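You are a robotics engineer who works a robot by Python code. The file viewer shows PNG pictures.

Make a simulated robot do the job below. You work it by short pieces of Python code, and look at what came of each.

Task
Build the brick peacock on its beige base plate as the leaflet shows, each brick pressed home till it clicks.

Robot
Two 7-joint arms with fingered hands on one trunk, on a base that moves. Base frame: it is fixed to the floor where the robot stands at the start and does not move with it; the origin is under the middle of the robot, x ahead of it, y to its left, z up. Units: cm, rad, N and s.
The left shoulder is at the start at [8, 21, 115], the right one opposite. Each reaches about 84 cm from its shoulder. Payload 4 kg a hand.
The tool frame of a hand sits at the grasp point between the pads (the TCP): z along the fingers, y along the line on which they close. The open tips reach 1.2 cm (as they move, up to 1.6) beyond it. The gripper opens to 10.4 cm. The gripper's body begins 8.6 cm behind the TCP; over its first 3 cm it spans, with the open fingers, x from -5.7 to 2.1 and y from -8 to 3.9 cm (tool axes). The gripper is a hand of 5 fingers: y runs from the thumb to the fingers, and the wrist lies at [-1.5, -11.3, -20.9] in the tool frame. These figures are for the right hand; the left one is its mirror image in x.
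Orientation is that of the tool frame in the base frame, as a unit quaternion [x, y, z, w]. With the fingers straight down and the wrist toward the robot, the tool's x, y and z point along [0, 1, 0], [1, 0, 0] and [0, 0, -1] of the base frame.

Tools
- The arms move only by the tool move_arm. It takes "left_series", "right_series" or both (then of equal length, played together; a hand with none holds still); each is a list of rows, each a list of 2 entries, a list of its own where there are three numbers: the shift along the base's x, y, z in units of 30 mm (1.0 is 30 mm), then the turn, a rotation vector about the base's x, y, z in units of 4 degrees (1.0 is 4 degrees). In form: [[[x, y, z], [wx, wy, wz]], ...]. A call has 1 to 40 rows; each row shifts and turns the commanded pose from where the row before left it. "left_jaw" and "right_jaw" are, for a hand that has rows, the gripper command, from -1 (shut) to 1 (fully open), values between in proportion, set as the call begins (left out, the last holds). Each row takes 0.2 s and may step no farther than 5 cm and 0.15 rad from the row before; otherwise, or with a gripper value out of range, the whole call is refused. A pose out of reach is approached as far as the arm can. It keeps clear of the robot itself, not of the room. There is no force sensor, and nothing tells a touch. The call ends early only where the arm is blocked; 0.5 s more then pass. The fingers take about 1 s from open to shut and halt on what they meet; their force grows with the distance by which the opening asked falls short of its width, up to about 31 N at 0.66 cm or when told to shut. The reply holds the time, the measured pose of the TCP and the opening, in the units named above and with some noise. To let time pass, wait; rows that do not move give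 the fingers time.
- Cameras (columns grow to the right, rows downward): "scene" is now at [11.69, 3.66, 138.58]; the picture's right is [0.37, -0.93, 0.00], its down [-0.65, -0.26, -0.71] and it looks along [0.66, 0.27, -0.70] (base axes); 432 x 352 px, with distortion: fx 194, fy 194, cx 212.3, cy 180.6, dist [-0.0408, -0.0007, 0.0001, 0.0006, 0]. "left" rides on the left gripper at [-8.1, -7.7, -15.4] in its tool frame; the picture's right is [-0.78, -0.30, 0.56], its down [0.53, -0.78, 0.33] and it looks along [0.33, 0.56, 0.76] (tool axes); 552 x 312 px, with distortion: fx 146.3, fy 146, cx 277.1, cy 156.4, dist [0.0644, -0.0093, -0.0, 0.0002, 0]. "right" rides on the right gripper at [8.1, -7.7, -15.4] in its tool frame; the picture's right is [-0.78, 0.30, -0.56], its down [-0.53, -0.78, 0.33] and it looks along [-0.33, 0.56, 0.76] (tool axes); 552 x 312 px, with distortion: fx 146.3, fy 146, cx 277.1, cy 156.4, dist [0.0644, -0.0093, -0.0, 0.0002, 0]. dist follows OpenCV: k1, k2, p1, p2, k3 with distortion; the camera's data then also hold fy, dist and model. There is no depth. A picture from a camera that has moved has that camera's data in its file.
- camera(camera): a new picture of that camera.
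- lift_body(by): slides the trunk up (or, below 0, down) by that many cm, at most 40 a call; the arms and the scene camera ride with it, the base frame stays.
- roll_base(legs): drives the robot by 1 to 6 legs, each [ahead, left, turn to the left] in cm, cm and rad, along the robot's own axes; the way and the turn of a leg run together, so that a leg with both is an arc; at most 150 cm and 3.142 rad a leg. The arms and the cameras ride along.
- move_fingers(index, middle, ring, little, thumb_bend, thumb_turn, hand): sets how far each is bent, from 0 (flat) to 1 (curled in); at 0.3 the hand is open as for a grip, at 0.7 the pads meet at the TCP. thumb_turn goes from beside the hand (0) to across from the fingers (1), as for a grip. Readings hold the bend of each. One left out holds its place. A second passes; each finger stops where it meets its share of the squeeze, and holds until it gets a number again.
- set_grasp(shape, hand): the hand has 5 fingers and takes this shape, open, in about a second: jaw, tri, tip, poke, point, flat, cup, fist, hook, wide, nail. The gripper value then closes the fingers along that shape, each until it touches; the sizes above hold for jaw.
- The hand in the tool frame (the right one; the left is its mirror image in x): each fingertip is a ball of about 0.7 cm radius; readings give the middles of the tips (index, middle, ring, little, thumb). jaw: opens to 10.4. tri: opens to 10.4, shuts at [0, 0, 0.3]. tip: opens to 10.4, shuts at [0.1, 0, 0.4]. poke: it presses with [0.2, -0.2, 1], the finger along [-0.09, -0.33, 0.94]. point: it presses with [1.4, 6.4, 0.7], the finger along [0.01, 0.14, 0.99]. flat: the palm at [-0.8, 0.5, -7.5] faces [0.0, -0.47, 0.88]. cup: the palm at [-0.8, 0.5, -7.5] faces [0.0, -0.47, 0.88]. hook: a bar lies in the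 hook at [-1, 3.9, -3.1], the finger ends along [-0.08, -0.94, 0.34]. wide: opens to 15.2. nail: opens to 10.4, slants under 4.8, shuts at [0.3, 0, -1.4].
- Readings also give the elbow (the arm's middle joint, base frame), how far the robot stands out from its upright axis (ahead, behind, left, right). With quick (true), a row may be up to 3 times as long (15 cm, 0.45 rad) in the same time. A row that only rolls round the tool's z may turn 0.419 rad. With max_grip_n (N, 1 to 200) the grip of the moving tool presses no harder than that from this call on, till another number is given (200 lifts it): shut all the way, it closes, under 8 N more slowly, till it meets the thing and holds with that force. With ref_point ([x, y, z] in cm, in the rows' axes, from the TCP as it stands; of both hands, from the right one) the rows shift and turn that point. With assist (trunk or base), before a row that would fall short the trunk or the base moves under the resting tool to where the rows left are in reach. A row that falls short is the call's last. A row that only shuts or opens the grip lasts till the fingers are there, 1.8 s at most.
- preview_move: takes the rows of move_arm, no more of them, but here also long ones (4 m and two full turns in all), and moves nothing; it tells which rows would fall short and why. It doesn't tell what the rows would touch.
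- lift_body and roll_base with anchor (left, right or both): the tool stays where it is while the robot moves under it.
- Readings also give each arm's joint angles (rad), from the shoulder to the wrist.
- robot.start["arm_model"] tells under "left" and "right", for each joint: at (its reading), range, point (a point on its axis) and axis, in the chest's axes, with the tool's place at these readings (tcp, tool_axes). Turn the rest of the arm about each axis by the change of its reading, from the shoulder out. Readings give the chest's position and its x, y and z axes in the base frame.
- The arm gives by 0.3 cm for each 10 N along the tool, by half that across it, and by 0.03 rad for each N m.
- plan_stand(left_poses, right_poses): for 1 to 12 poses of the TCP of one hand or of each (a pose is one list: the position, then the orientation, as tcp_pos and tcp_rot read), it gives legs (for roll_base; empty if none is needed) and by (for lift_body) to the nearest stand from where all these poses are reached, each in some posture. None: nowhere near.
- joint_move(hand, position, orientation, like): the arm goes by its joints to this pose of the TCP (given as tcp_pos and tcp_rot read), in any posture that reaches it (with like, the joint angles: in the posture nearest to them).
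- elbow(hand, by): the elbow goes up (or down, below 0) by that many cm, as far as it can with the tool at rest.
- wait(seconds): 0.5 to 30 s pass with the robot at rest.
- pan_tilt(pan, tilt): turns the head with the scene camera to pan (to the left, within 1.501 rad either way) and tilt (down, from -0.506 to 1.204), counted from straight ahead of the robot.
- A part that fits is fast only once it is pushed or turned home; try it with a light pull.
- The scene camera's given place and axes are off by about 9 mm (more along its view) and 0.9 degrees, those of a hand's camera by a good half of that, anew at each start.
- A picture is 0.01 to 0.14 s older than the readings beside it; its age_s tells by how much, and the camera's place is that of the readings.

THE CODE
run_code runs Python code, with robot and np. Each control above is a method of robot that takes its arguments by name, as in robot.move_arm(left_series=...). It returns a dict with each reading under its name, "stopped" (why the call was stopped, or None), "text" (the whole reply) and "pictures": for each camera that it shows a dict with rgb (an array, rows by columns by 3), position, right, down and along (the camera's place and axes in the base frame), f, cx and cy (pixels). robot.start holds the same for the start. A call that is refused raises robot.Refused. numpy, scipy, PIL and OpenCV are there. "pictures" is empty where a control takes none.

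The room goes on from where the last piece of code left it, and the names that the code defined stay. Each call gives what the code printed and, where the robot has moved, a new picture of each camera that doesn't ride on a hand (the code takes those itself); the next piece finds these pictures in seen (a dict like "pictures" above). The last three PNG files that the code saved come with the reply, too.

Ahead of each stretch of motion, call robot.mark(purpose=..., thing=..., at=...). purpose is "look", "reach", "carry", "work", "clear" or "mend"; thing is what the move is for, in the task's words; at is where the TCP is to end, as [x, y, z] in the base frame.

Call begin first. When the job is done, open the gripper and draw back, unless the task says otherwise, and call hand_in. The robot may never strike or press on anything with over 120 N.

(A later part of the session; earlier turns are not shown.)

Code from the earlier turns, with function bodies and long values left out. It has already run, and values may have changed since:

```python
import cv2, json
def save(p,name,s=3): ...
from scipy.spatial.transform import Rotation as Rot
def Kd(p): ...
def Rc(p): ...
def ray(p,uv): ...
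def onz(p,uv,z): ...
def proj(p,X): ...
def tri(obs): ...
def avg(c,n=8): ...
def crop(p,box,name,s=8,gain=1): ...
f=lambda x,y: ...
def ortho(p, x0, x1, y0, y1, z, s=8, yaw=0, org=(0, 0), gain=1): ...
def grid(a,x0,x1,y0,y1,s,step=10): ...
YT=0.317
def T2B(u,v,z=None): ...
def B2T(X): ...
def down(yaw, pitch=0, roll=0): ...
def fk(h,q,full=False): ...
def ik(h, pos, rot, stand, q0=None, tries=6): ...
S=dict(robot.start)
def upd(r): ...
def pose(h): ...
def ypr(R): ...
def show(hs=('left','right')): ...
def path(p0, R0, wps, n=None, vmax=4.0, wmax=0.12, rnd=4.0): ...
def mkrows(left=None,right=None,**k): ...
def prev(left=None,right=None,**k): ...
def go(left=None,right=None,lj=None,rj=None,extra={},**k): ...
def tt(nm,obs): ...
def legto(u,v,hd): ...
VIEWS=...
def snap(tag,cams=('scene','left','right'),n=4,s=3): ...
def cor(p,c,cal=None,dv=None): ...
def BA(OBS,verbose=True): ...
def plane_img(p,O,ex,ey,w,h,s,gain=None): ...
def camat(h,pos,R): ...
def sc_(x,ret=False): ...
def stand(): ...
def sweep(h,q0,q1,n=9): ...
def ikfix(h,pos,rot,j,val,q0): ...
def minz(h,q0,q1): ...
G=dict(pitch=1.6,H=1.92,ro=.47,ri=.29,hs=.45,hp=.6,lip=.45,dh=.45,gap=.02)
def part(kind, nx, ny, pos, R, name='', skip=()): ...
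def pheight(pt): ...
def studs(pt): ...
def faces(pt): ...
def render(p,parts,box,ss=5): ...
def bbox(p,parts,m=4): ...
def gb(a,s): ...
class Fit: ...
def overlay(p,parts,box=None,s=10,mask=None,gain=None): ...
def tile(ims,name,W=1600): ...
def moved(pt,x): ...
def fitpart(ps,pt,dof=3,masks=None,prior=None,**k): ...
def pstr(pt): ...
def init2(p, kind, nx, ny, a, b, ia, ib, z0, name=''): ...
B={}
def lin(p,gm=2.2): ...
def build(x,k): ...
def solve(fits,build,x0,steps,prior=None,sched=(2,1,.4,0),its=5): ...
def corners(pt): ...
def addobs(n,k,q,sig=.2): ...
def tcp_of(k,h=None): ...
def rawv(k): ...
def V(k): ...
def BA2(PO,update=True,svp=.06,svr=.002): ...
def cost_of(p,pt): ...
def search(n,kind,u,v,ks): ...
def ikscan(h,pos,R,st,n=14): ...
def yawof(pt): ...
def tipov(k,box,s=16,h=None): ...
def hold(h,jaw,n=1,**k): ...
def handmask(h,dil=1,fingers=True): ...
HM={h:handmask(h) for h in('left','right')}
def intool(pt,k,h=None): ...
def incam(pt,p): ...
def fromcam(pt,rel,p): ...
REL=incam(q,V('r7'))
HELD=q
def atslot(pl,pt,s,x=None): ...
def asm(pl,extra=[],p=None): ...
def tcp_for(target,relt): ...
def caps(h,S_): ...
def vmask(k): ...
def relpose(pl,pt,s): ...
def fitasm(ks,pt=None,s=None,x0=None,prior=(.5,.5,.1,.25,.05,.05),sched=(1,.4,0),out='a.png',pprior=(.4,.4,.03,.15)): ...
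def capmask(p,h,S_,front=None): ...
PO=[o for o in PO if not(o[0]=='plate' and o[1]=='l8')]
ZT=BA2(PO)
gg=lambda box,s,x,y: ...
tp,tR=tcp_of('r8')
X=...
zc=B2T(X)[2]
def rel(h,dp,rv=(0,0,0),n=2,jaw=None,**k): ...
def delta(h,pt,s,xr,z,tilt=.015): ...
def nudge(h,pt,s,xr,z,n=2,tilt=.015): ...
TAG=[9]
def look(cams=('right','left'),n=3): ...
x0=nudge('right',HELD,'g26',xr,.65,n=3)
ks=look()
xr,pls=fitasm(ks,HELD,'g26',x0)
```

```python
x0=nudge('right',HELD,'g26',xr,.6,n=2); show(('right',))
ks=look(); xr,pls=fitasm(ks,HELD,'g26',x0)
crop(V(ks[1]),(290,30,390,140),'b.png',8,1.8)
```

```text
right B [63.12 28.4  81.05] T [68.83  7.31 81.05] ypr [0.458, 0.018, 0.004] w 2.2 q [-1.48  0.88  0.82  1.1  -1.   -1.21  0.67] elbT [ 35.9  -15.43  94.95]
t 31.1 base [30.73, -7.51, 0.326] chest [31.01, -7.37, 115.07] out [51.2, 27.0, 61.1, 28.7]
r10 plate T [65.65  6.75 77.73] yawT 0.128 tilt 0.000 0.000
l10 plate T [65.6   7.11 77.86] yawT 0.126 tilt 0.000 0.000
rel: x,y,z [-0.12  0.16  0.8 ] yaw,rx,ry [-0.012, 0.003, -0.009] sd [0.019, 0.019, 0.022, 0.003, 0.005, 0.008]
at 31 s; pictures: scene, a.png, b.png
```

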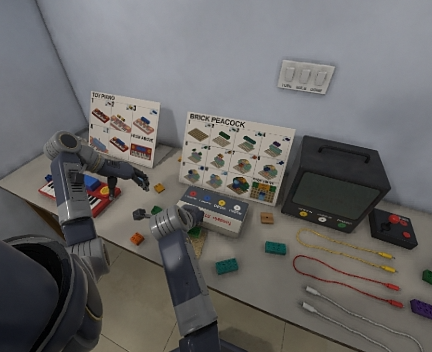

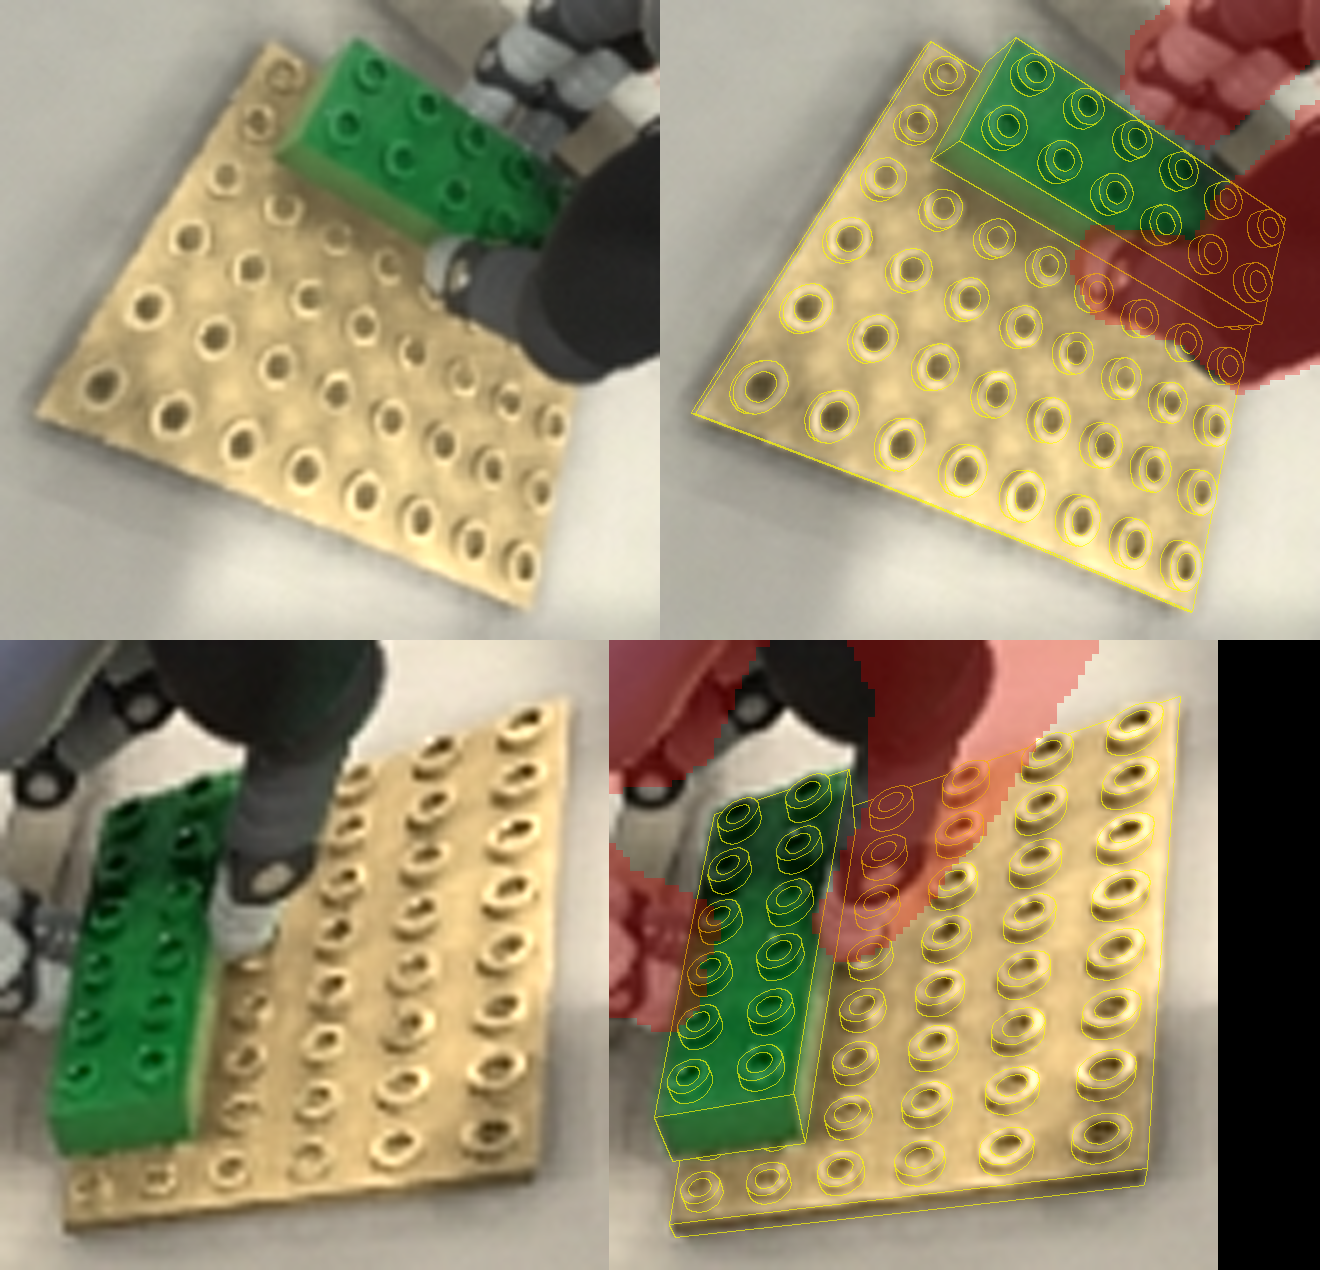

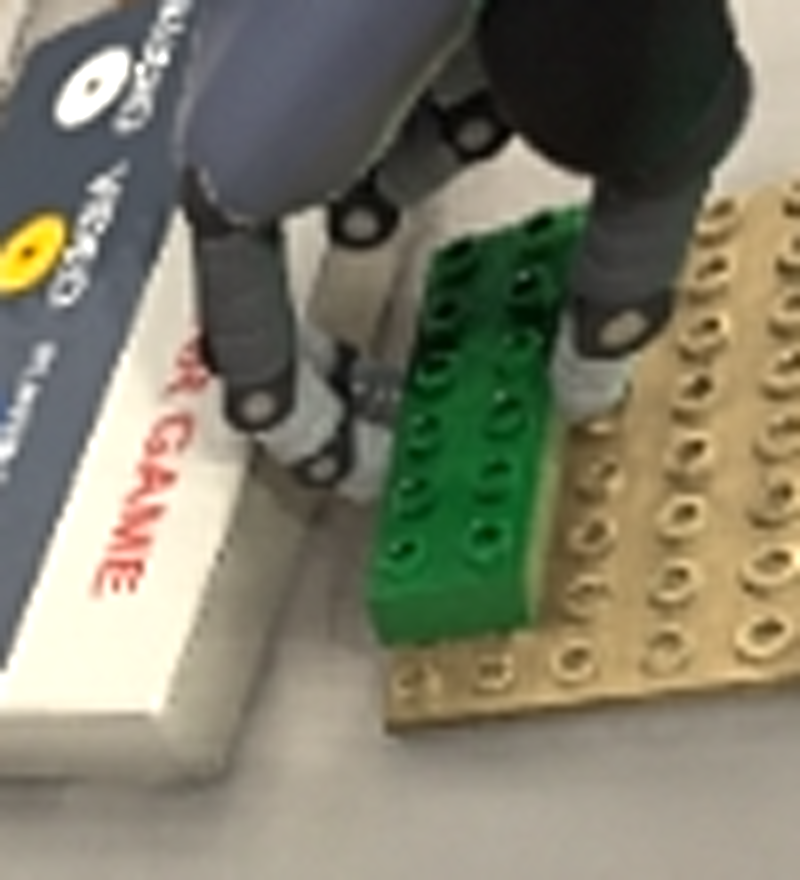

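```python
for k in['r7','r8','r9','r10']:
    q,sd=fitpart([V(k)],fromcam(HELD,REL,V(k)),6,masks=[HM['right']],prior=[1,1,.1,.3,.1,.1],sched=(.4,0)); c=incam(q,V(k)); S_=VIEWS[k][1]['S']
    print(k,c[0],np.round((c[1]*REL[1].inv()).as_rotvec(),3).tolist(),np.array(S_['right_fingertips'])[[0,1,4]].ravel(),S_['right_joint angles'],S_['chest position'])
ims=[]
for k in['l8','l9','l10']:
    a=VIEWS[k][1]['rgbf'][50:110,300:350]*2; ims.append(np.clip(cv2.resize(a,None,fx=10,fy=10,interpolation=cv2.INTER_CUBIC),0,255).astype(np.uint8))
for k in['r8','r9','r10']:
    a=VIEWS[k][1]['rgbf'][135:195,260:310]*1.2; ims.append(np.clip(cv2.resize(a,None,fx=10,fy=10,interpolation=cv2.INTER_CUBIC),0,255).astype(np.uint8))
tile(ims,'a.png')
```

```text
r7 [-1.22  4.18 20.42] [-0.004, 0.002, -0.002] [ 0.9   2.06  0.46 -0.84  2.01  0.39  0.04 -2.08  0.21] [-0.033, 1.082, 1.525, 1.403, -1.281, -0.918, 0.346] [31.35, -7.35, 115.08]
r8 [-1.16  4.24 20.52] [0.013, 0.008, -0.032] [ 0.94  1.91  0.42 -1.01  1.76  0.37 -0.1  -2.12  0.32] [-1.473, 0.902, 0.824, 1.103, -0.991, -1.229, 0.614] [31.05, -7.31, 115.12]
r9 [-1.17  4.26 20.53] [0.01, 0.005, -0.03] [ 0.82  1.92  0.27 -1.01  1.76  0.37 -0.1  -2.12  0.32] [-1.482, 0.888, 0.824, 1.094, -1.009, -1.216, 0.667] [31.12, -7.33, 114.97]
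r10 [-1.2   4.29 20.57] [0.014, 0.021, -0.015] [ 0.81  1.77  0.29 -1.02  1.72  0.42 -0.1  -2.26  0.34] [-1.482, 0.881, 0.822, 1.098, -1.005, -1.21, 0.665] [31.01, -7.37, 115.07]
at 31 s; pictures: a.png
```

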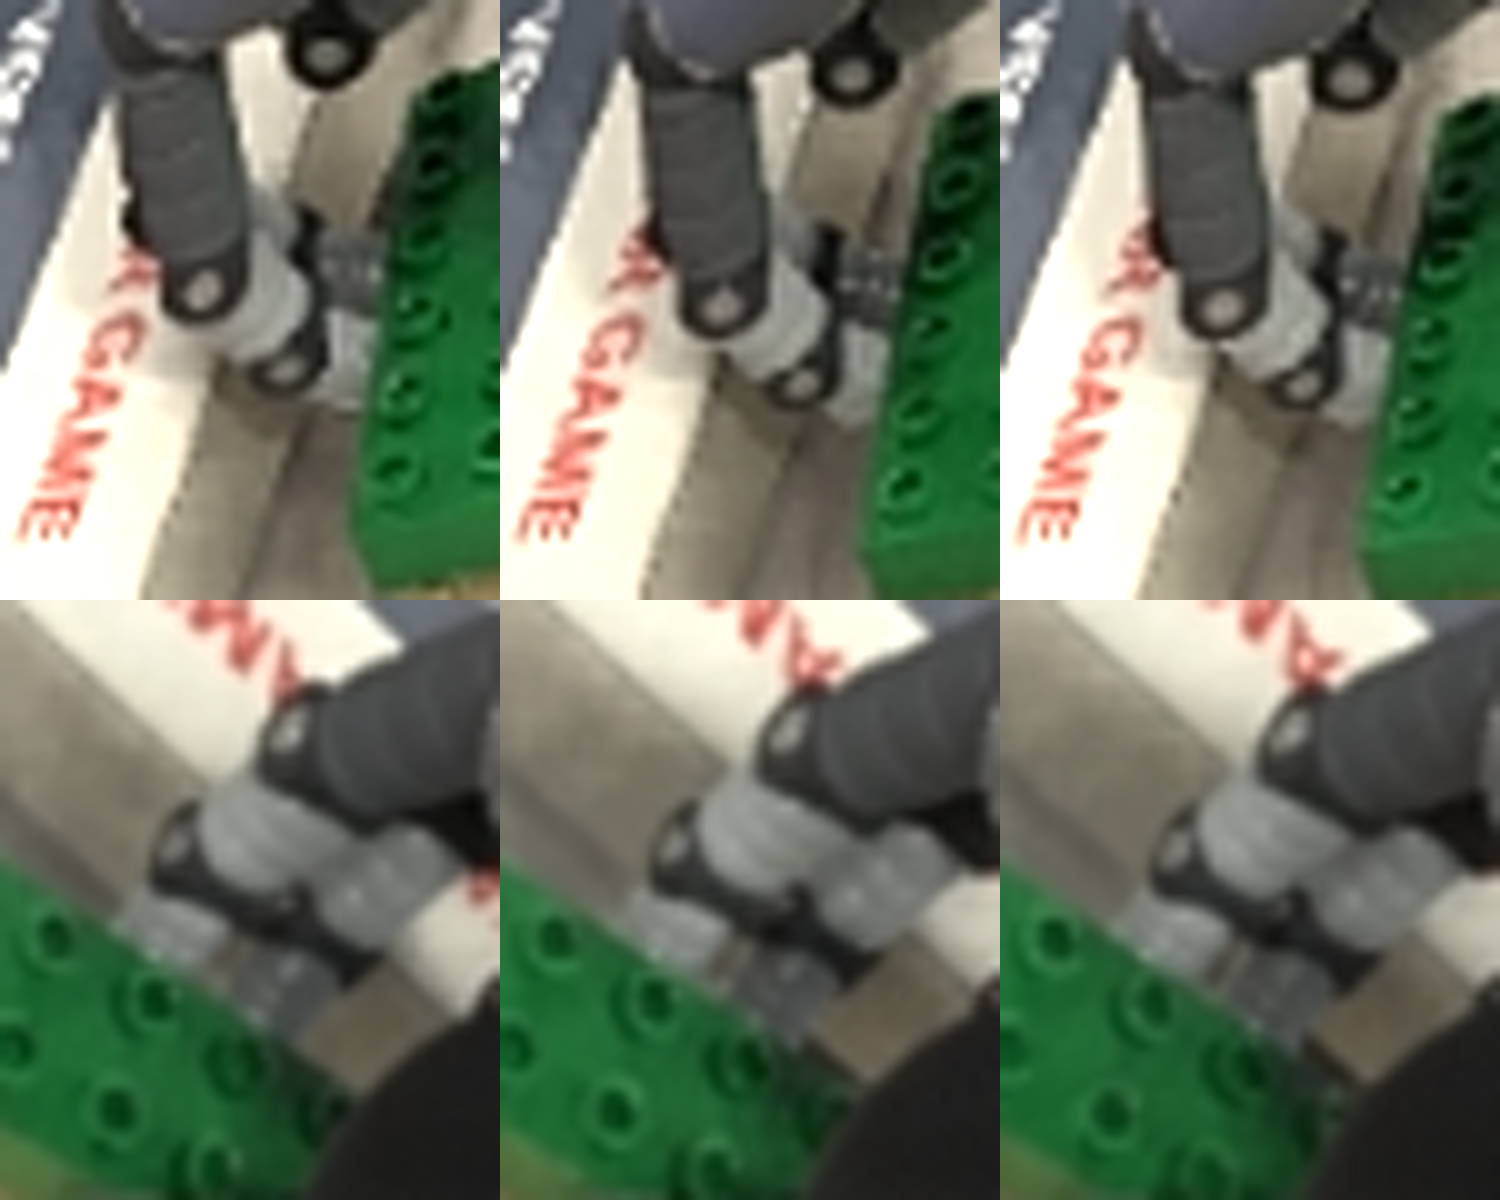

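```python
ims=[]
for k in['l4','l8','r8','l2','s6']:
    for z in(77.9,81.2,82.0):
        a=ortho(V(k),68,86,-13,19,z,16,yaw=YT,gain=1.6 if k[0]!='r' else 1.1); a=grid(a,68,86,-13,19,16,2*2); cv2.putText(a,'%s z%.1f'%(k,z),(380,275),0,.7,(0,0,255),2); ims.append(a)
tile(ims,'a.png')
pl_=V('l10');pr_=V('r10')
for nm,a,b in[('iDIP',(302,385),(178,258)),('iPIP',(222,303),(288,135)),('mDIP',(335,262),(292,312))]:
    X,e=tri([(pl_,gg((300,50),10,*a)),(pr_,gg((260,135),10,*b))]); print(nm,B2T(X),e)
print('E',tri([(V('l8'),gg((290,30),10,152,720)),(V('r8'),gg((230,90),10,465,405))]),)
print('corner stripe',B2T(tri([(V('l8'),gg((290,30),10,0,885)),(V('r8'),gg((230,90),10,370,155))])[0]))
print('E',B2T(tri([(V('l8'),gg((290,30),10,152,720)),(V('r8'),gg((230,90),10,465,405))])[0]))
```

```text
iDIP [71.66  8.8  81.29] [array([-0., -0.]), array([-0.,  0.])]
iPIP [72.16  9.26 84.09] [array([0.1, 0.1]), array([ 0.1, -0. ])]
mDIP [70.98  7.6  82.86] [array([-0.1, -0.1]), array([-0.1,  0.1])]
E (array([68.69, 34.75, 81.72]), [array([-0.1, -0.1]), array([-0.2,  0.1])])
corner stripe [78.75 15.2  81.5 ]
E [76.1  11.61 81.72]
at 31 s; pictures: a.png
```

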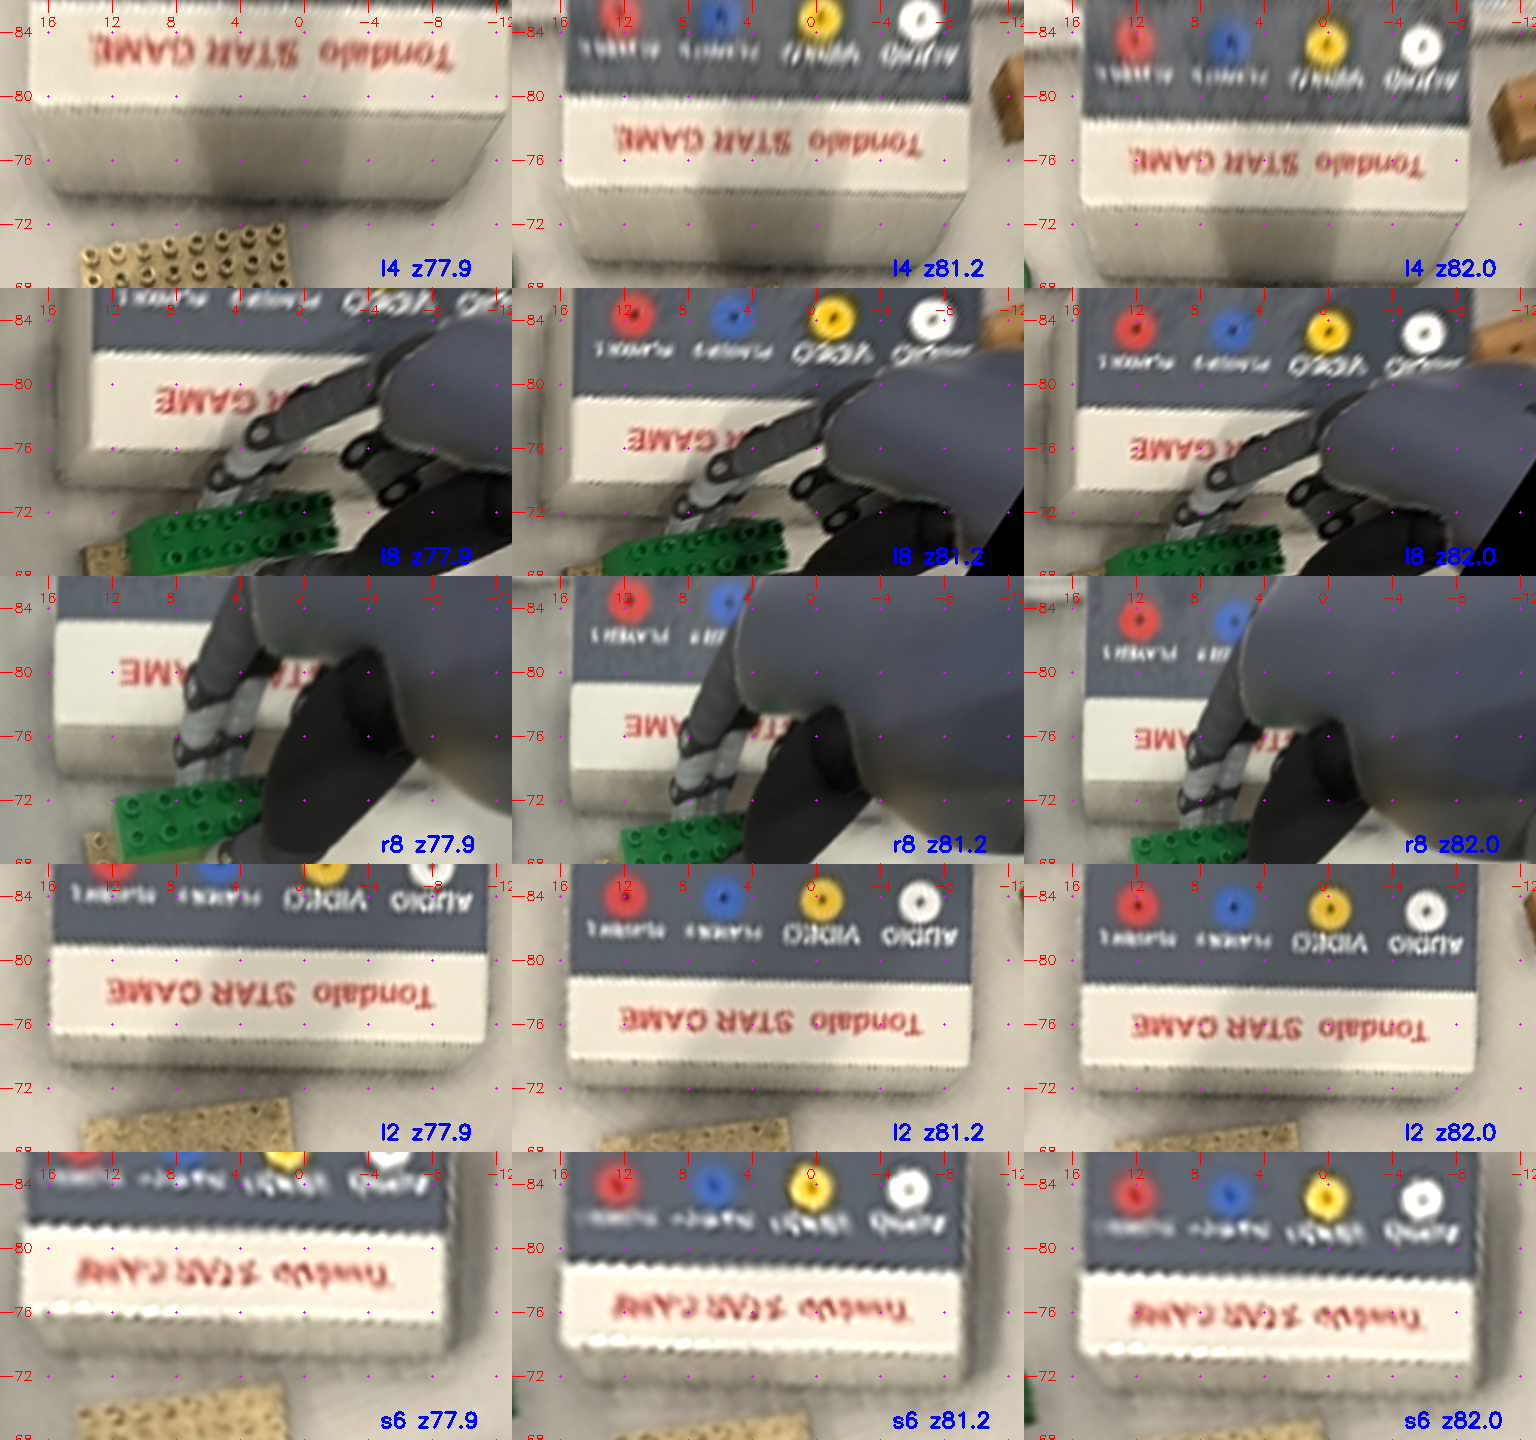

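```python
REL=incam(fitpart([V('r8')],fromcam(HELD,REL,V('r8')),6,masks=[HM['right']],prior=[1,1,.1,.3,.1,.1],sched=(.4,0))[0],V('r8'))
p0,R0=pose('right'); Rw=(T2B(69,-14,90),down(YT+.125))
robot.mark(purpose='mend',thing='green 2x6 brick, lifted clear so the plate can be drawn away from the console',at=list(Rw[0]))
go(right=[(p0+T2B(-.6,0,5),Rw[1]),Rw],rnd=2)
pl=B['plate']
def onplate(x,y,z): return B['plate']['pos']+B['plate']['R'].apply([x,y,z])
Rl=down(yawof(pl)); pd=onplate(-3.2-3.3,.8,G['hp']+1.15)
robot.mark(purpose='reach',thing='beige base plate',at=list(pd))
upd(robot.set_grasp(shape='tri',hand='left'))
wp=[(T2B(62,14,88),down(YT-.2)),(pd+[0,0,1.6],Rl)]
r=prev(left=wp)
if 'every row' in r['text']:
    go(left=wp,lj=0.); show(); print(S['left_fingertips'])
    ks=look(('left','right')); _,pls=fitasm(ks)
    save(V(ks[0]),'b.png',2); save(V(ks[1]),'c.png',2)
```

```text
every row is in reach
left fingertips at the last pose, as now bent (base frame): [[59.6, 26.5, 81.0], [58.9, 28.2, 80.9], [52.3, 26.8, 86.6], [51.6, 27.8, 87.0], [48.6, 22.4, 81.1]]
left B [54.14 24.96 81.03] T [59.22  6.84 81.03] ypr [0.435, 0.002, 0.001] w 5.15 q [ 1.66  1.15 -2.3   2.38  0.14 -1.17  1.22] elbT [ 30.8   31.83 103.81]
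right B [70.27  8.11 89.39] T [ 69.3  -14.2   89.39] ypr [0.436, -0.015, -0.002] w 2.14 q [-1.49  0.7   1.    1.91 -0.75 -1.57  0.02] elbT [ 34.65 -19.02  91.59]
t 39.1 base [30.74, -7.51, 0.324] chest [31.18, -7.29, 115.31] out [48.0, 27.0, 56.2, 28.7]
[[-0.91, 3.27, 0.41], [0.9, 3.27, 0.3], [2.54, -0.69, -5.49], [3.65, -0.78, -6.12], [0.06, -3.42, 0.25]]
l11 plate T [65.63  6.96 77.81] yawT 0.123 tilt 0.000 0.000
r11 plate T [65.68  6.77 77.88] yawT 0.128 tilt 0.000 0.000
at 39 s; pictures: scene, a.png, b.png, c.png
```

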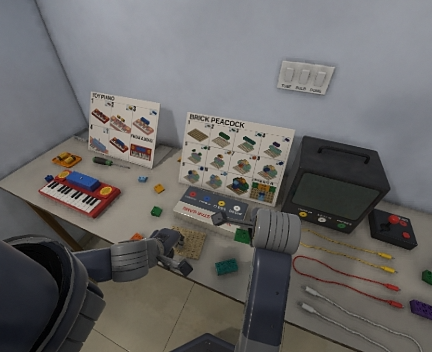

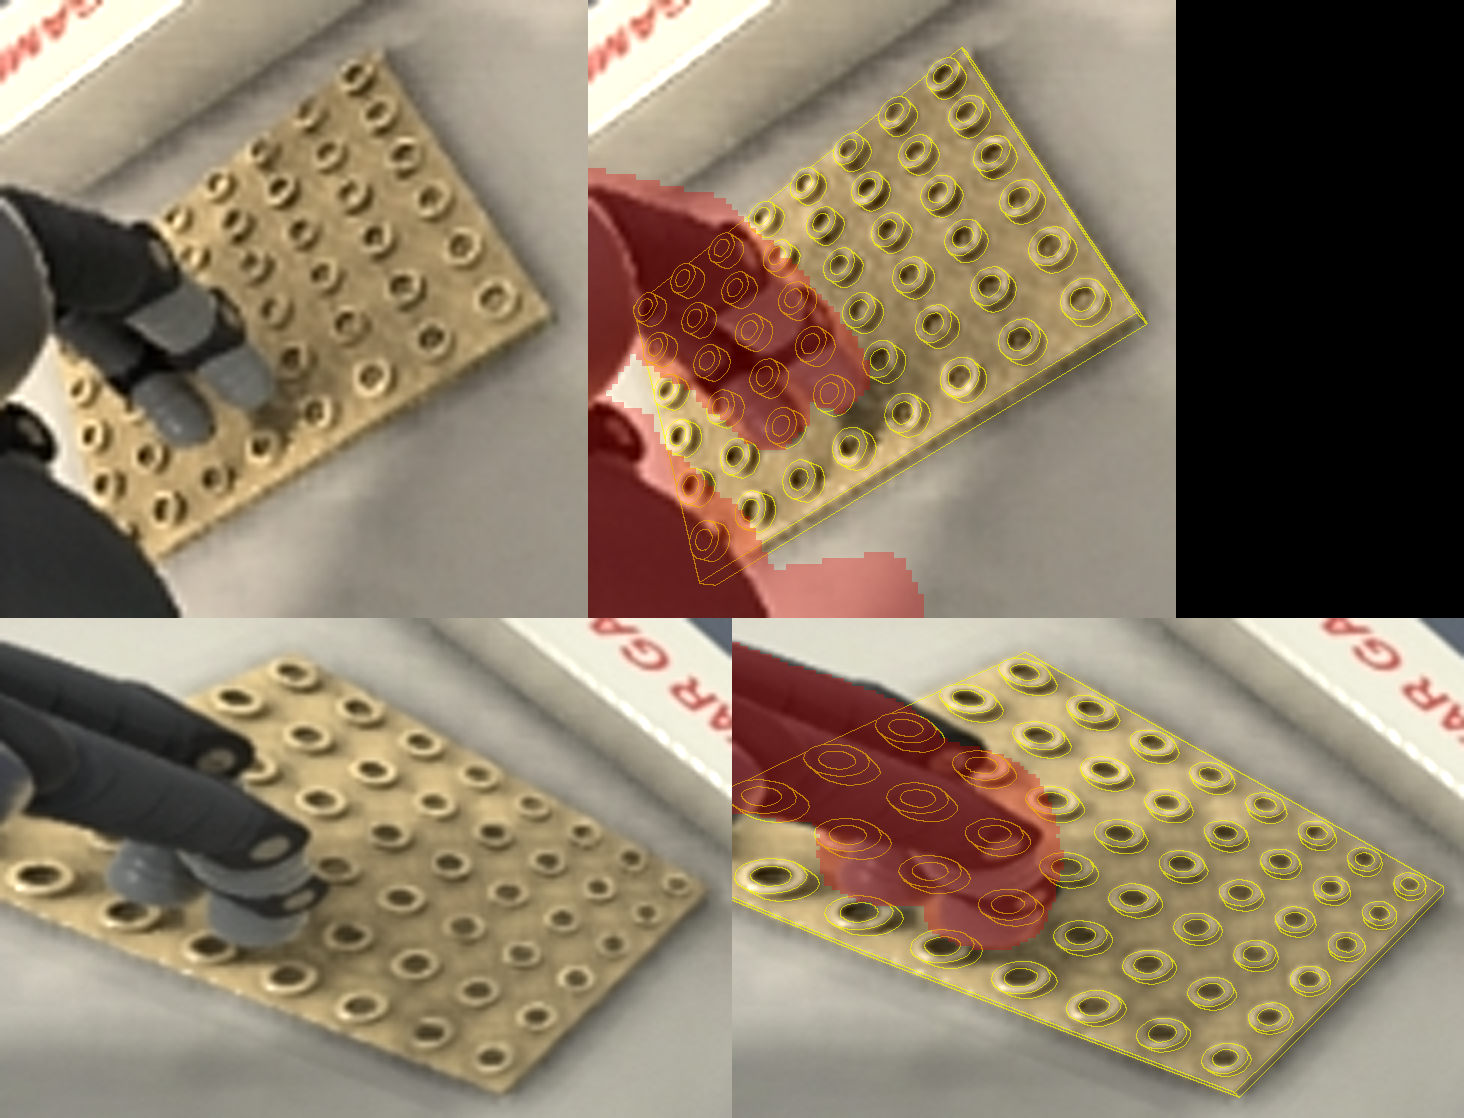

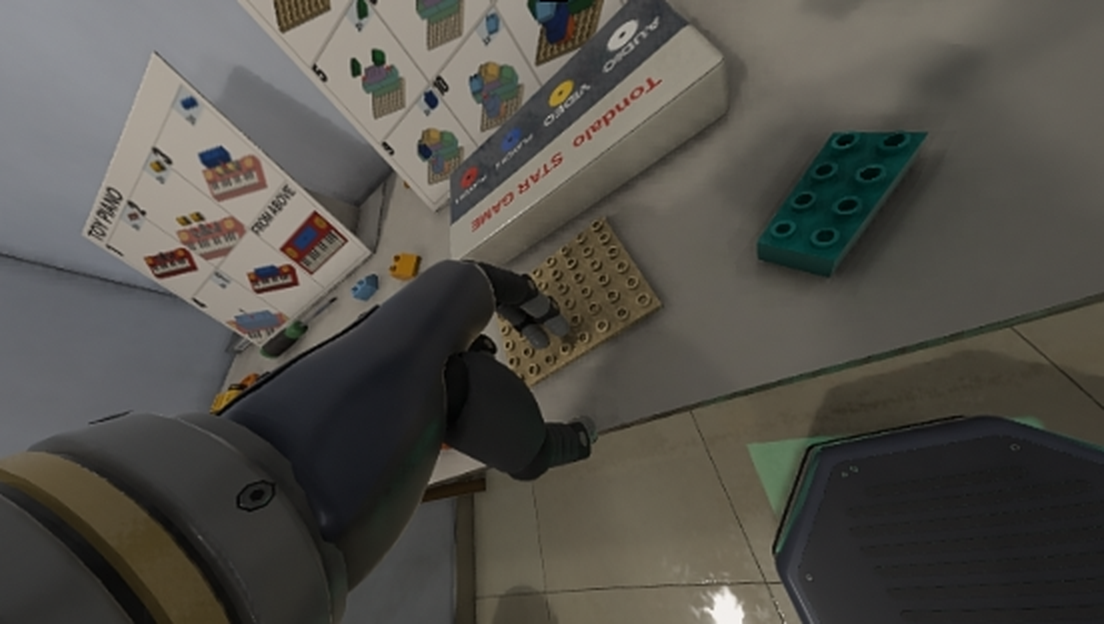

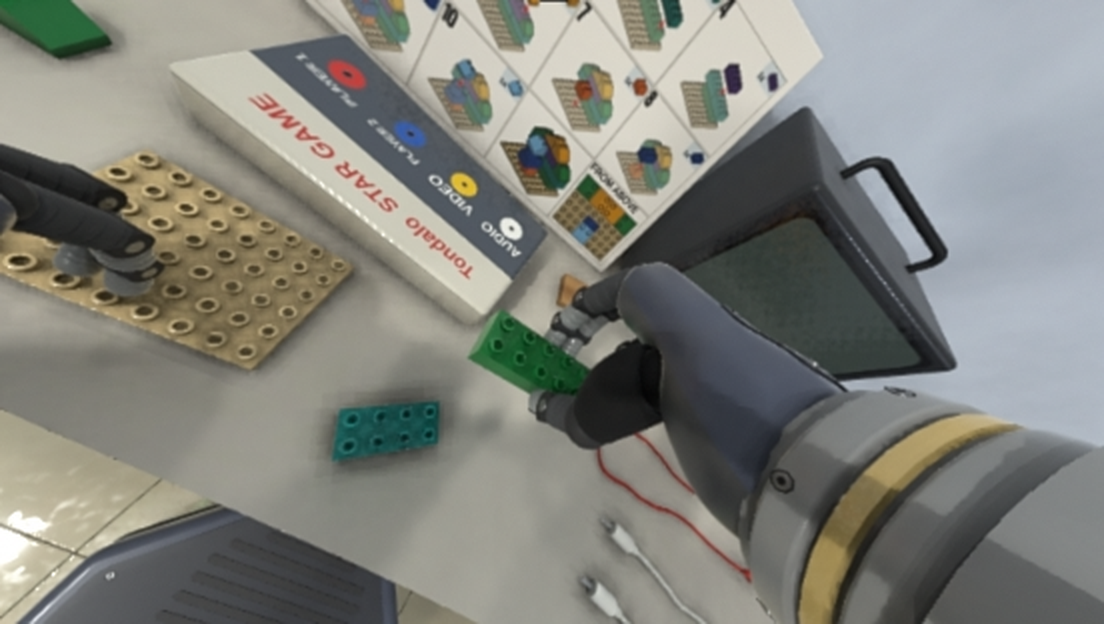

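```python
EST={}
def meas(h): return np.array(S[h+'_tcp_pos'],float),Rot.from_quat(S[h+'_tcp_rot'])
def pose(h): return EST[h][0].copy(),EST[h][1]
def resync(hs=('left','right')):
    for h in hs: EST[h]=meas(h)
resync()
def arm(free=True,**a):
    r=upd(robot.move_arm(**a))
    for h in('left','right'):
        p,R=EST[h]
        for d,w in a.get(h+'_series',[]): p=p+3*np.array(d); R=Rot.from_rotvec(np.radians(4)*np.array(w))*R
        m=meas(h); e=m[0]-p; ew=(m[1]*R.inv()).as_rotvec()
        if h+'_series' in a: print('  ',h,'read-cmd T',B2T(e),np.round(B2T(ew),3).tolist(),'w',S[h+'_gripper_width'])
        if r.get('stopped') or 'short' in r['text']: print(r['text'][:400])
        k=1 if r.get('stopped') else (.35 if free and h+'_series' in a else 0)
        EST[h]=(p+k*e,Rot.from_rotvec(k*ew)*R)
    return r
def go(left=None,right=None,lj=None,rj=None,extra={},free=True,**k):
    a=mkrows(left,right,**k)
    if lj is not None:a['left_jaw']=lj
    if rj is not None:a['right_jaw']=rj
    return arm(free,**a,**extra)
def rows(dp,rv=(0,0,0),n=2): return [[(np.array(dp,float)/n/3).tolist(),(np.array(rv,float)/n/np.radians(4)).tolist()]]*n
def rel(h,dp,rv=(0,0,0),n=2,jaw=None,free=False,**k):
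    a={h+'_series':rows(dp,rv,n)}
    if jaw is not None: a[h+'_jaw']=jaw
    return arm(free,**a,**k)
def hold(h,jaw,n=1,**k): return rel(h,[0,0,0],n=n,jaw=jaw,**k)
def show(hs=('left','right')):
    for h in hs:
        p,R=meas(h); print(h,'T',B2T(p),'yprT',np.round(ypr(R)-[YT,0,0],3).tolist(),'w',S[h+'_gripper_width'],'q',np.array(S[h+'_joint angles']),'elbT',B2T(S[h+'_elbow']))
    print('t',S['time'],'baseT',B2T(S['robot x, y, heading'][:2]),S['robot x, y, heading'][2],'chest z',S['chest position'][2])
robot.mark(purpose='work',thing='beige base plate, drawn 3 cm from the console',at=list(pd+T2B(-3,0,0)))
arm(False,left_series=rows([0,0,-1.42],n=3)+rows(T2B(-.9,0,0),n=3))
ks=look(('left','right')); B['plate']['pos']=B['plate']['pos']+T2B(-.5,0,0); _,pls=fitasm(ks,sched=(2,1,.4,0)); print(S['left_fingertips'])
```

```text
left read-cmd T [-0.33 -0.04  0.23] [-0.002, -0.001, 0.003] w 5.22
l12 plate T [64.71  6.84 77.86] yawT 0.124 tilt 0.000 0.000
r12 plate T [64.81  6.7  77.85] yawT 0.126 tilt 0.000 0.000
[[-0.91, 3.27, 0.41], [0.93, 3.27, 0.4], [2.54, -0.69, -5.49], [3.65, -0.78, -6.12], [0.06, -3.42, 0.25]]
at 41 s; pictures: scene, a.png
```

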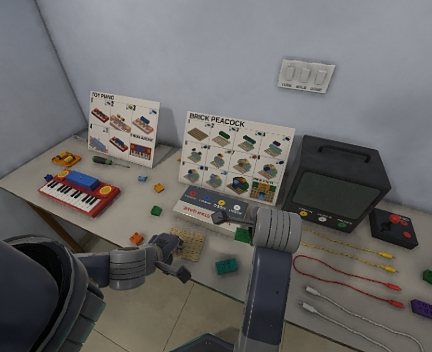

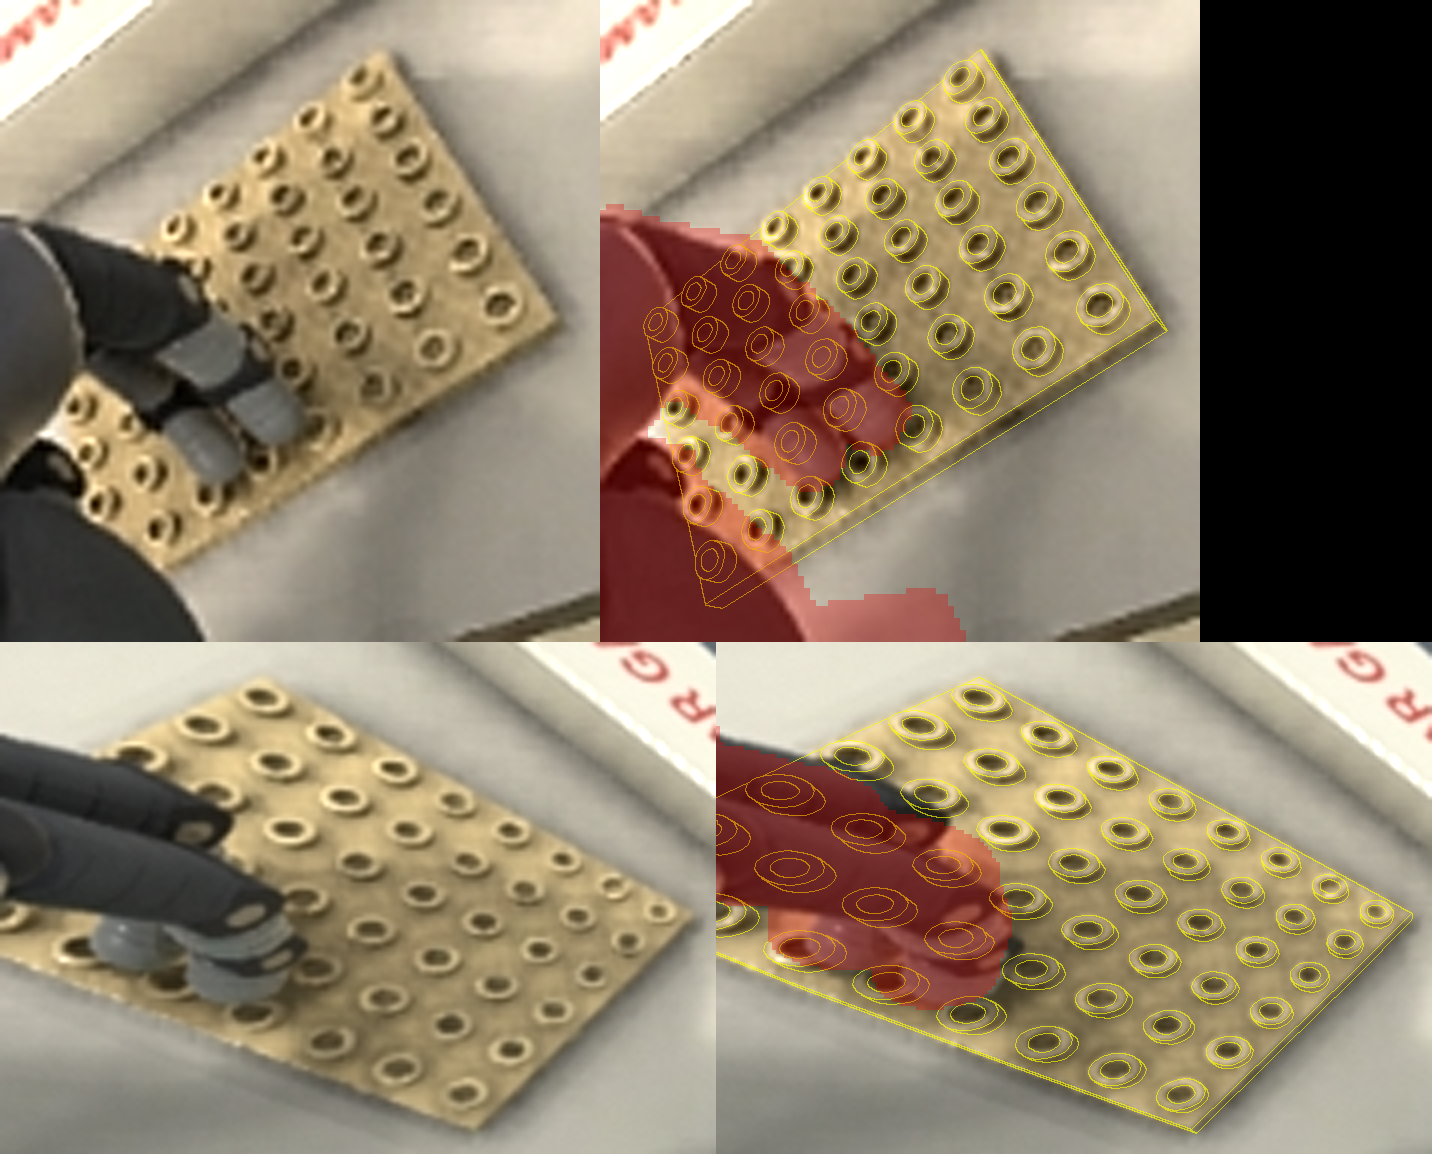

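```python
arm(False,left_series=rows(T2B(-2.2,0,0),n=5))
Lpost=(T2B(67,28,87.5),down(YT-.75))
robot.mark(purpose='clear',thing='beige base plate',at=list(Lpost[0]))
p0,R0=pose('left'); go(left=[(p0+[0,0,5],R0),(T2B(62,18,88),down(YT-.35)),Lpost],rnd=2); show()
ks=look(('left','right')); B['plate']['pos']=B['plate']['pos']+T2B(-2.6,-.1,0); _,pls=fitasm(ks,sched=(2,1,.4,0))
def setplate(pls,w=None):
    w=np.ones(len(pls)) if w is None else np.array(w,float); w=w/w.sum()
    B['plate']['pos']=np.r_[sum(a*q['pos'][:2] for a,q in zip(w,pls)),ZT]; B['plate']['R']=Rot.from_euler('z',sum(a*yawof(q) for a,q in zip(w,pls)))
setplate(pls); print(pstr(B['plate']))
```

```text
left read-cmd T [-0.24  0.06  0.3 ] [-0.002, -0.001, -0.0] w 5.22
   left read-cmd T [-11.   -20.99  -4.09] [-0.0, 0.0, 0.861] w 5.16
time: 43.2
left_tcp_pos: [51.02, 24.12, 83.41]
left_tcp_rot: [0.541, 0.841, 0.0, 0.0]
left_gripper_width: 5.16
left_shape: tri
left_bend: [0.5, 0.5, 0.95, 0.96, 0.5, 1.0]
left_fingertips: [[-0.91, 3.27, 0.41], [0.93, 3.27, 0.4], [2.54, -0.69, -5.49], [3.65, -0.78, -6.12], [0.06, -3.42, 0.25]]
left_joint angles: [1.62, 1.375, -2.37, 2.525, 0.119, -1.147, 1.424]
left_elbow: [19.73, 42.0, 110.24]
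lef
time: 43.2
left_tcp_pos: [51.02, 24.12, 83.41]
left_tcp_rot: [0.541, 0.841, 0.0, 0.0]
left_gripper_width: 5.16
left_shape: tri
left_bend: [0.5, 0.5, 0.95, 0.96, 0.5, 1.0]
left_fingertips: [[-0.91, 3.27, 0.41], [0.93, 3.27, 0.4], [2.54, -0.69, -5.49], [3.65, -0.78, -6.12], [0.06, -3.42, 0.25]]
left_joint angles: [1.62, 1.375, -2.37, 2.525, 0.119, -1.147, 1.424]
left_elbow: [19.73, 42.0, 110.24]
lef
left T [56.    7.01 83.41] yprT [0.111, -0.0, 0.0] w 5.16 q [ 1.62  1.38 -2.37  2.52  0.12 -1.15  1.42] elbT [ 31.84  33.76 110.24]
right T [ 69.29 -14.2   89.39] yprT [0.119, -0.015, -0.002] w 2.11 q [-1.48  0.72  0.99  1.92 -0.76 -1.58  0.01] elbT [ 35.44 -18.77  91.51]
t 43.2 baseT [ 26.87 -16.72] 0.324 chest z 114.82
l13 plate T [62.58  6.77 77.89] yawT 0.099 tilt 0.000 0.000
r13 plate T [62.59  6.63 77.85] yawT 0.103 tilt 0.000 0.000
plate T [62.58  6.7  77.89] yawT 0.101 tilt 0.000 0.000
at 43 s; pictures: scene, a.png
```

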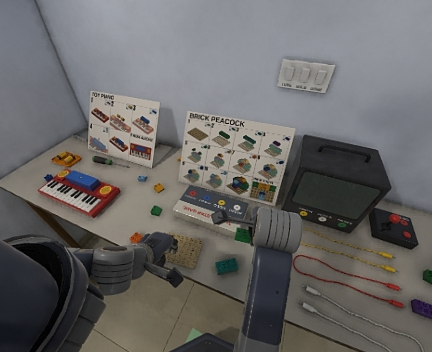

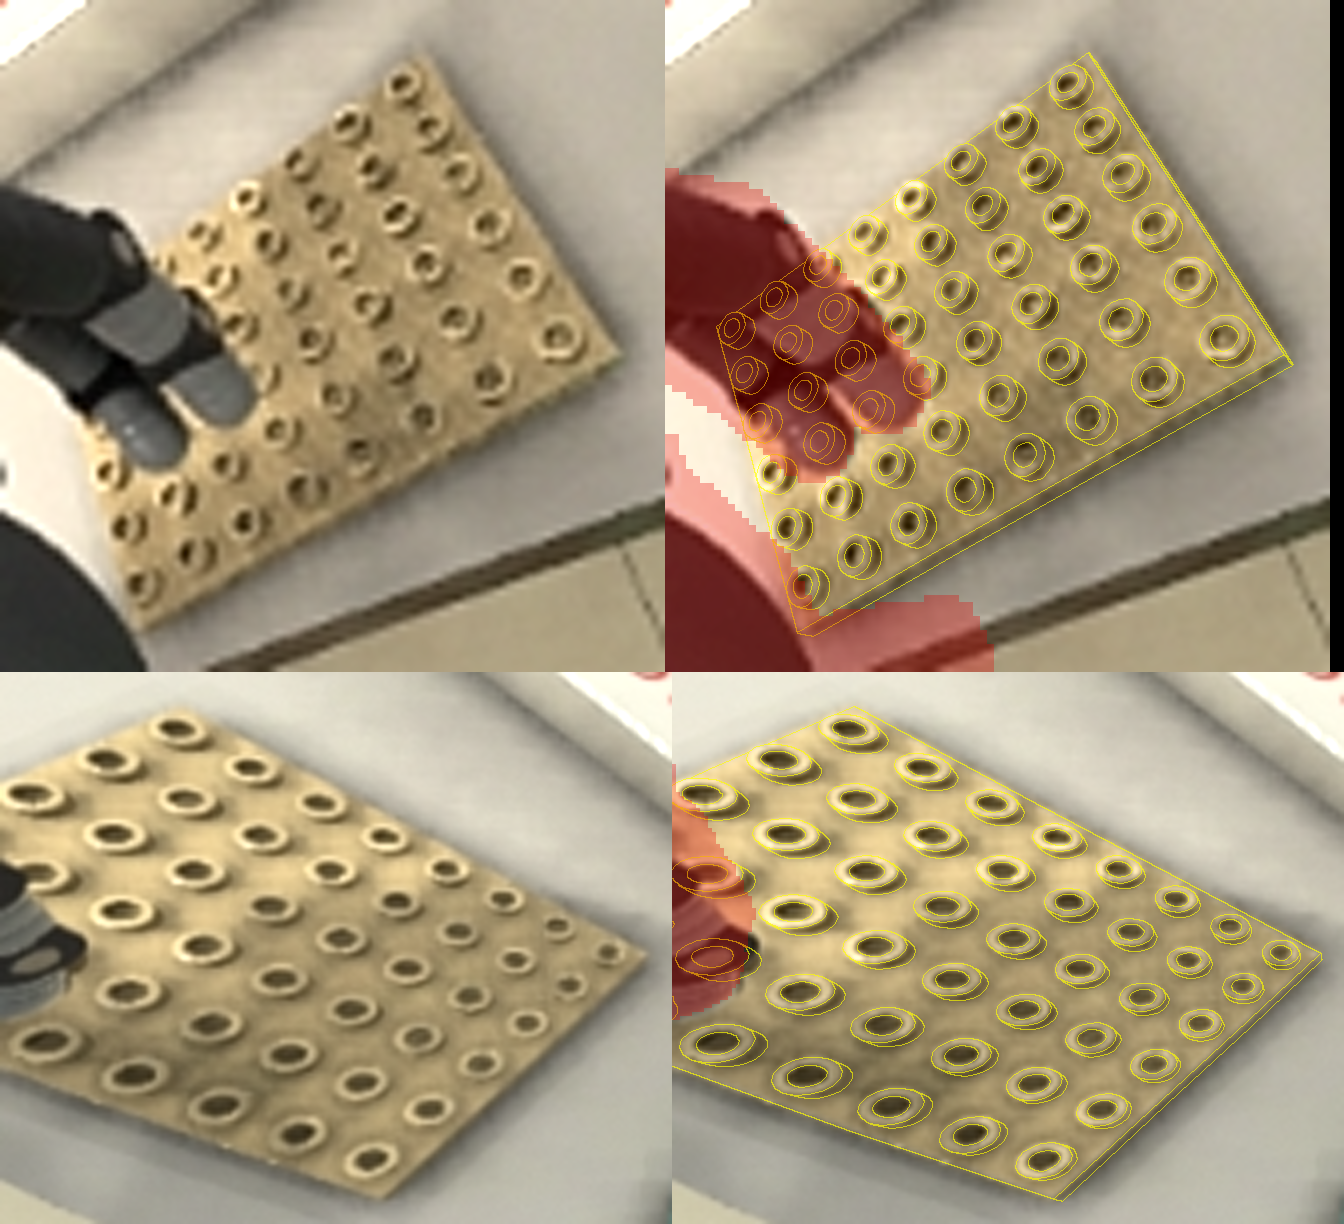

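```python
print(S['text'][-500:])
resync(('left',))
_arm=arm
def arm(free=True,**a):
    r=upd(robot.move_arm(**a)); short=bool(r.get('stopped')) or 'short' in r['text']
    if short: print('SHORT:',r['text'][r['text'].find('head pan'):][:500])
    for h in('left','right'):
        if h+'_series' not in a: continue
        p,R=EST[h]
        for d,w in a[h+'_series']: p=p+3*np.array(d); R=Rot.from_rotvec(np.radians(4)*np.array(w))*R
        m=meas(h); e=m[0]-p; ew=(m[1]*R.inv()).as_rotvec()
        print('  ',h,'read-cmd T',B2T(e),np.round(B2T(ew),3).tolist(),'w',S[h+'_gripper_width'])
        k=1 if short else (.35 if free else 0)
        EST[h]=(p+k*e,Rot.from_rotvec(k*ew)*R)
    return r
def prev(left=None,right=None,quiet=False,**k):
    r=robot.preview_move(**mkrows(left,right,**k)); ok='every row is in reach' in r['text']
    if not ok and not quiet: print(r['text'][:500])
    return ok
def sgo(left=None,right=None,lj=None,rj=None,extra={},free=True,**k):
    assert prev(left,right,**k),'not in reach'
    return go(left,right,lj,rj,extra,free,**k)
sgo(left=[(T2B(62,14,86.5),down(YT-.1)),Lpost]); show()
```

```text
, [-3.68, -0.48, -7.04], [-0.04, -2.17, 0.35]]
right_joint angles: [-1.482, 0.717, 0.988, 1.915, -0.759, -1.576, 0.009]
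right_elbow: [39.53, -6.79, 91.51]
left joints allow a turn about the tool's z of: [0.524, 0.0]
trunk travel left (down, up): [-52.5, 31.5]
robot x, y, heading: [30.74, -7.51, 0.324]
stands out: [48.0, 27.0, 57.6, 28.8]
chest position: [31.27, -7.36, 114.82]
chest axes: [[0.9481, 0.3181, -0.0012], [-0.3181, 0.9481, -0.0015], [0.0007, 0.0018, 1.0]]
head pan, tilt: [0.382, 0.773]
left hand would fall short: row 4 (row 4: the arm would meet the robot's body; short by 0.8 cm and 0.035 rad; another posture of the arm reaches the last pose; with assist the robot looks for a place from which the rows are in reach)
left fingertips at the last pose, as now bent (base frame): [[57.5, 45.5, 86.8], [58.3, 47.2, 86.8], [55.3, 50.3, 92.7], [55.8, 51.4, 93.3], [51.8, 49.2, 87.0]]
Traceback (most recent call last):
  File "code42", line 24, in <module>
    sgo(left=[(T2B(62,14,86.5),down(YT-.1)),Lpost]); show()
    ~~~^^^^^^^^^^^^^^^^^^^^^^^^^^^^^^^^^^^^^^^^^^^^
  File "code42", line 22, in sgo
    assert prev(left,right,**k),'not in reach'
           ~~~~^^^^^^^^^^^^^^^^
AssertionError: not in reach
at 43 s; pictures: scene
```

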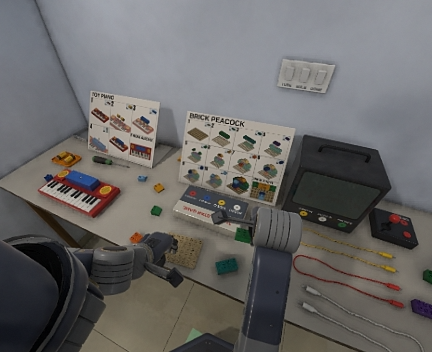

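```python
cands=[[(T2B(65,12,85.5),down(YT+.11)),(T2B(68,20,87),down(YT-.2)),(T2B(69,28,87.5),down(YT-.75))],
[(T2B(67,12,86),down(YT+.11)),(T2B(70,20,87),down(YT-.1)),(T2B(70,29,88),down(YT-.75))],
[(T2B(67,12,86),down(YT+.11)),(T2B(70,30,88),down(YT-.4))]]
for c in cands:
    if prev(left=c): Lpost=c[-1]; go(left=c); break
show()
```

```text
left read-cmd T [ 0.3   0.17 -0.42] [-0.003, 0.003, -0.004] w 5.12
left T [69.3  28.17 87.08] yprT [-0.754, -0.0, -0.004] w 5.12 q [ 1.59  1.52 -1.75  1.42  2.14 -1.04 -1.13] elbT [ 32.16  34.1  113.42]
right T [ 69.3  -14.18  89.41] yprT [0.119, -0.013, -0.001] w 2.11 q [-1.48  0.72  0.99  1.92 -0.76 -1.58  0.01] elbT [ 35.28 -18.83  91.39]
t 46.6 baseT [ 26.87 -16.72] 0.324 chest z 114.73
at 47 s; pictures: scene
```

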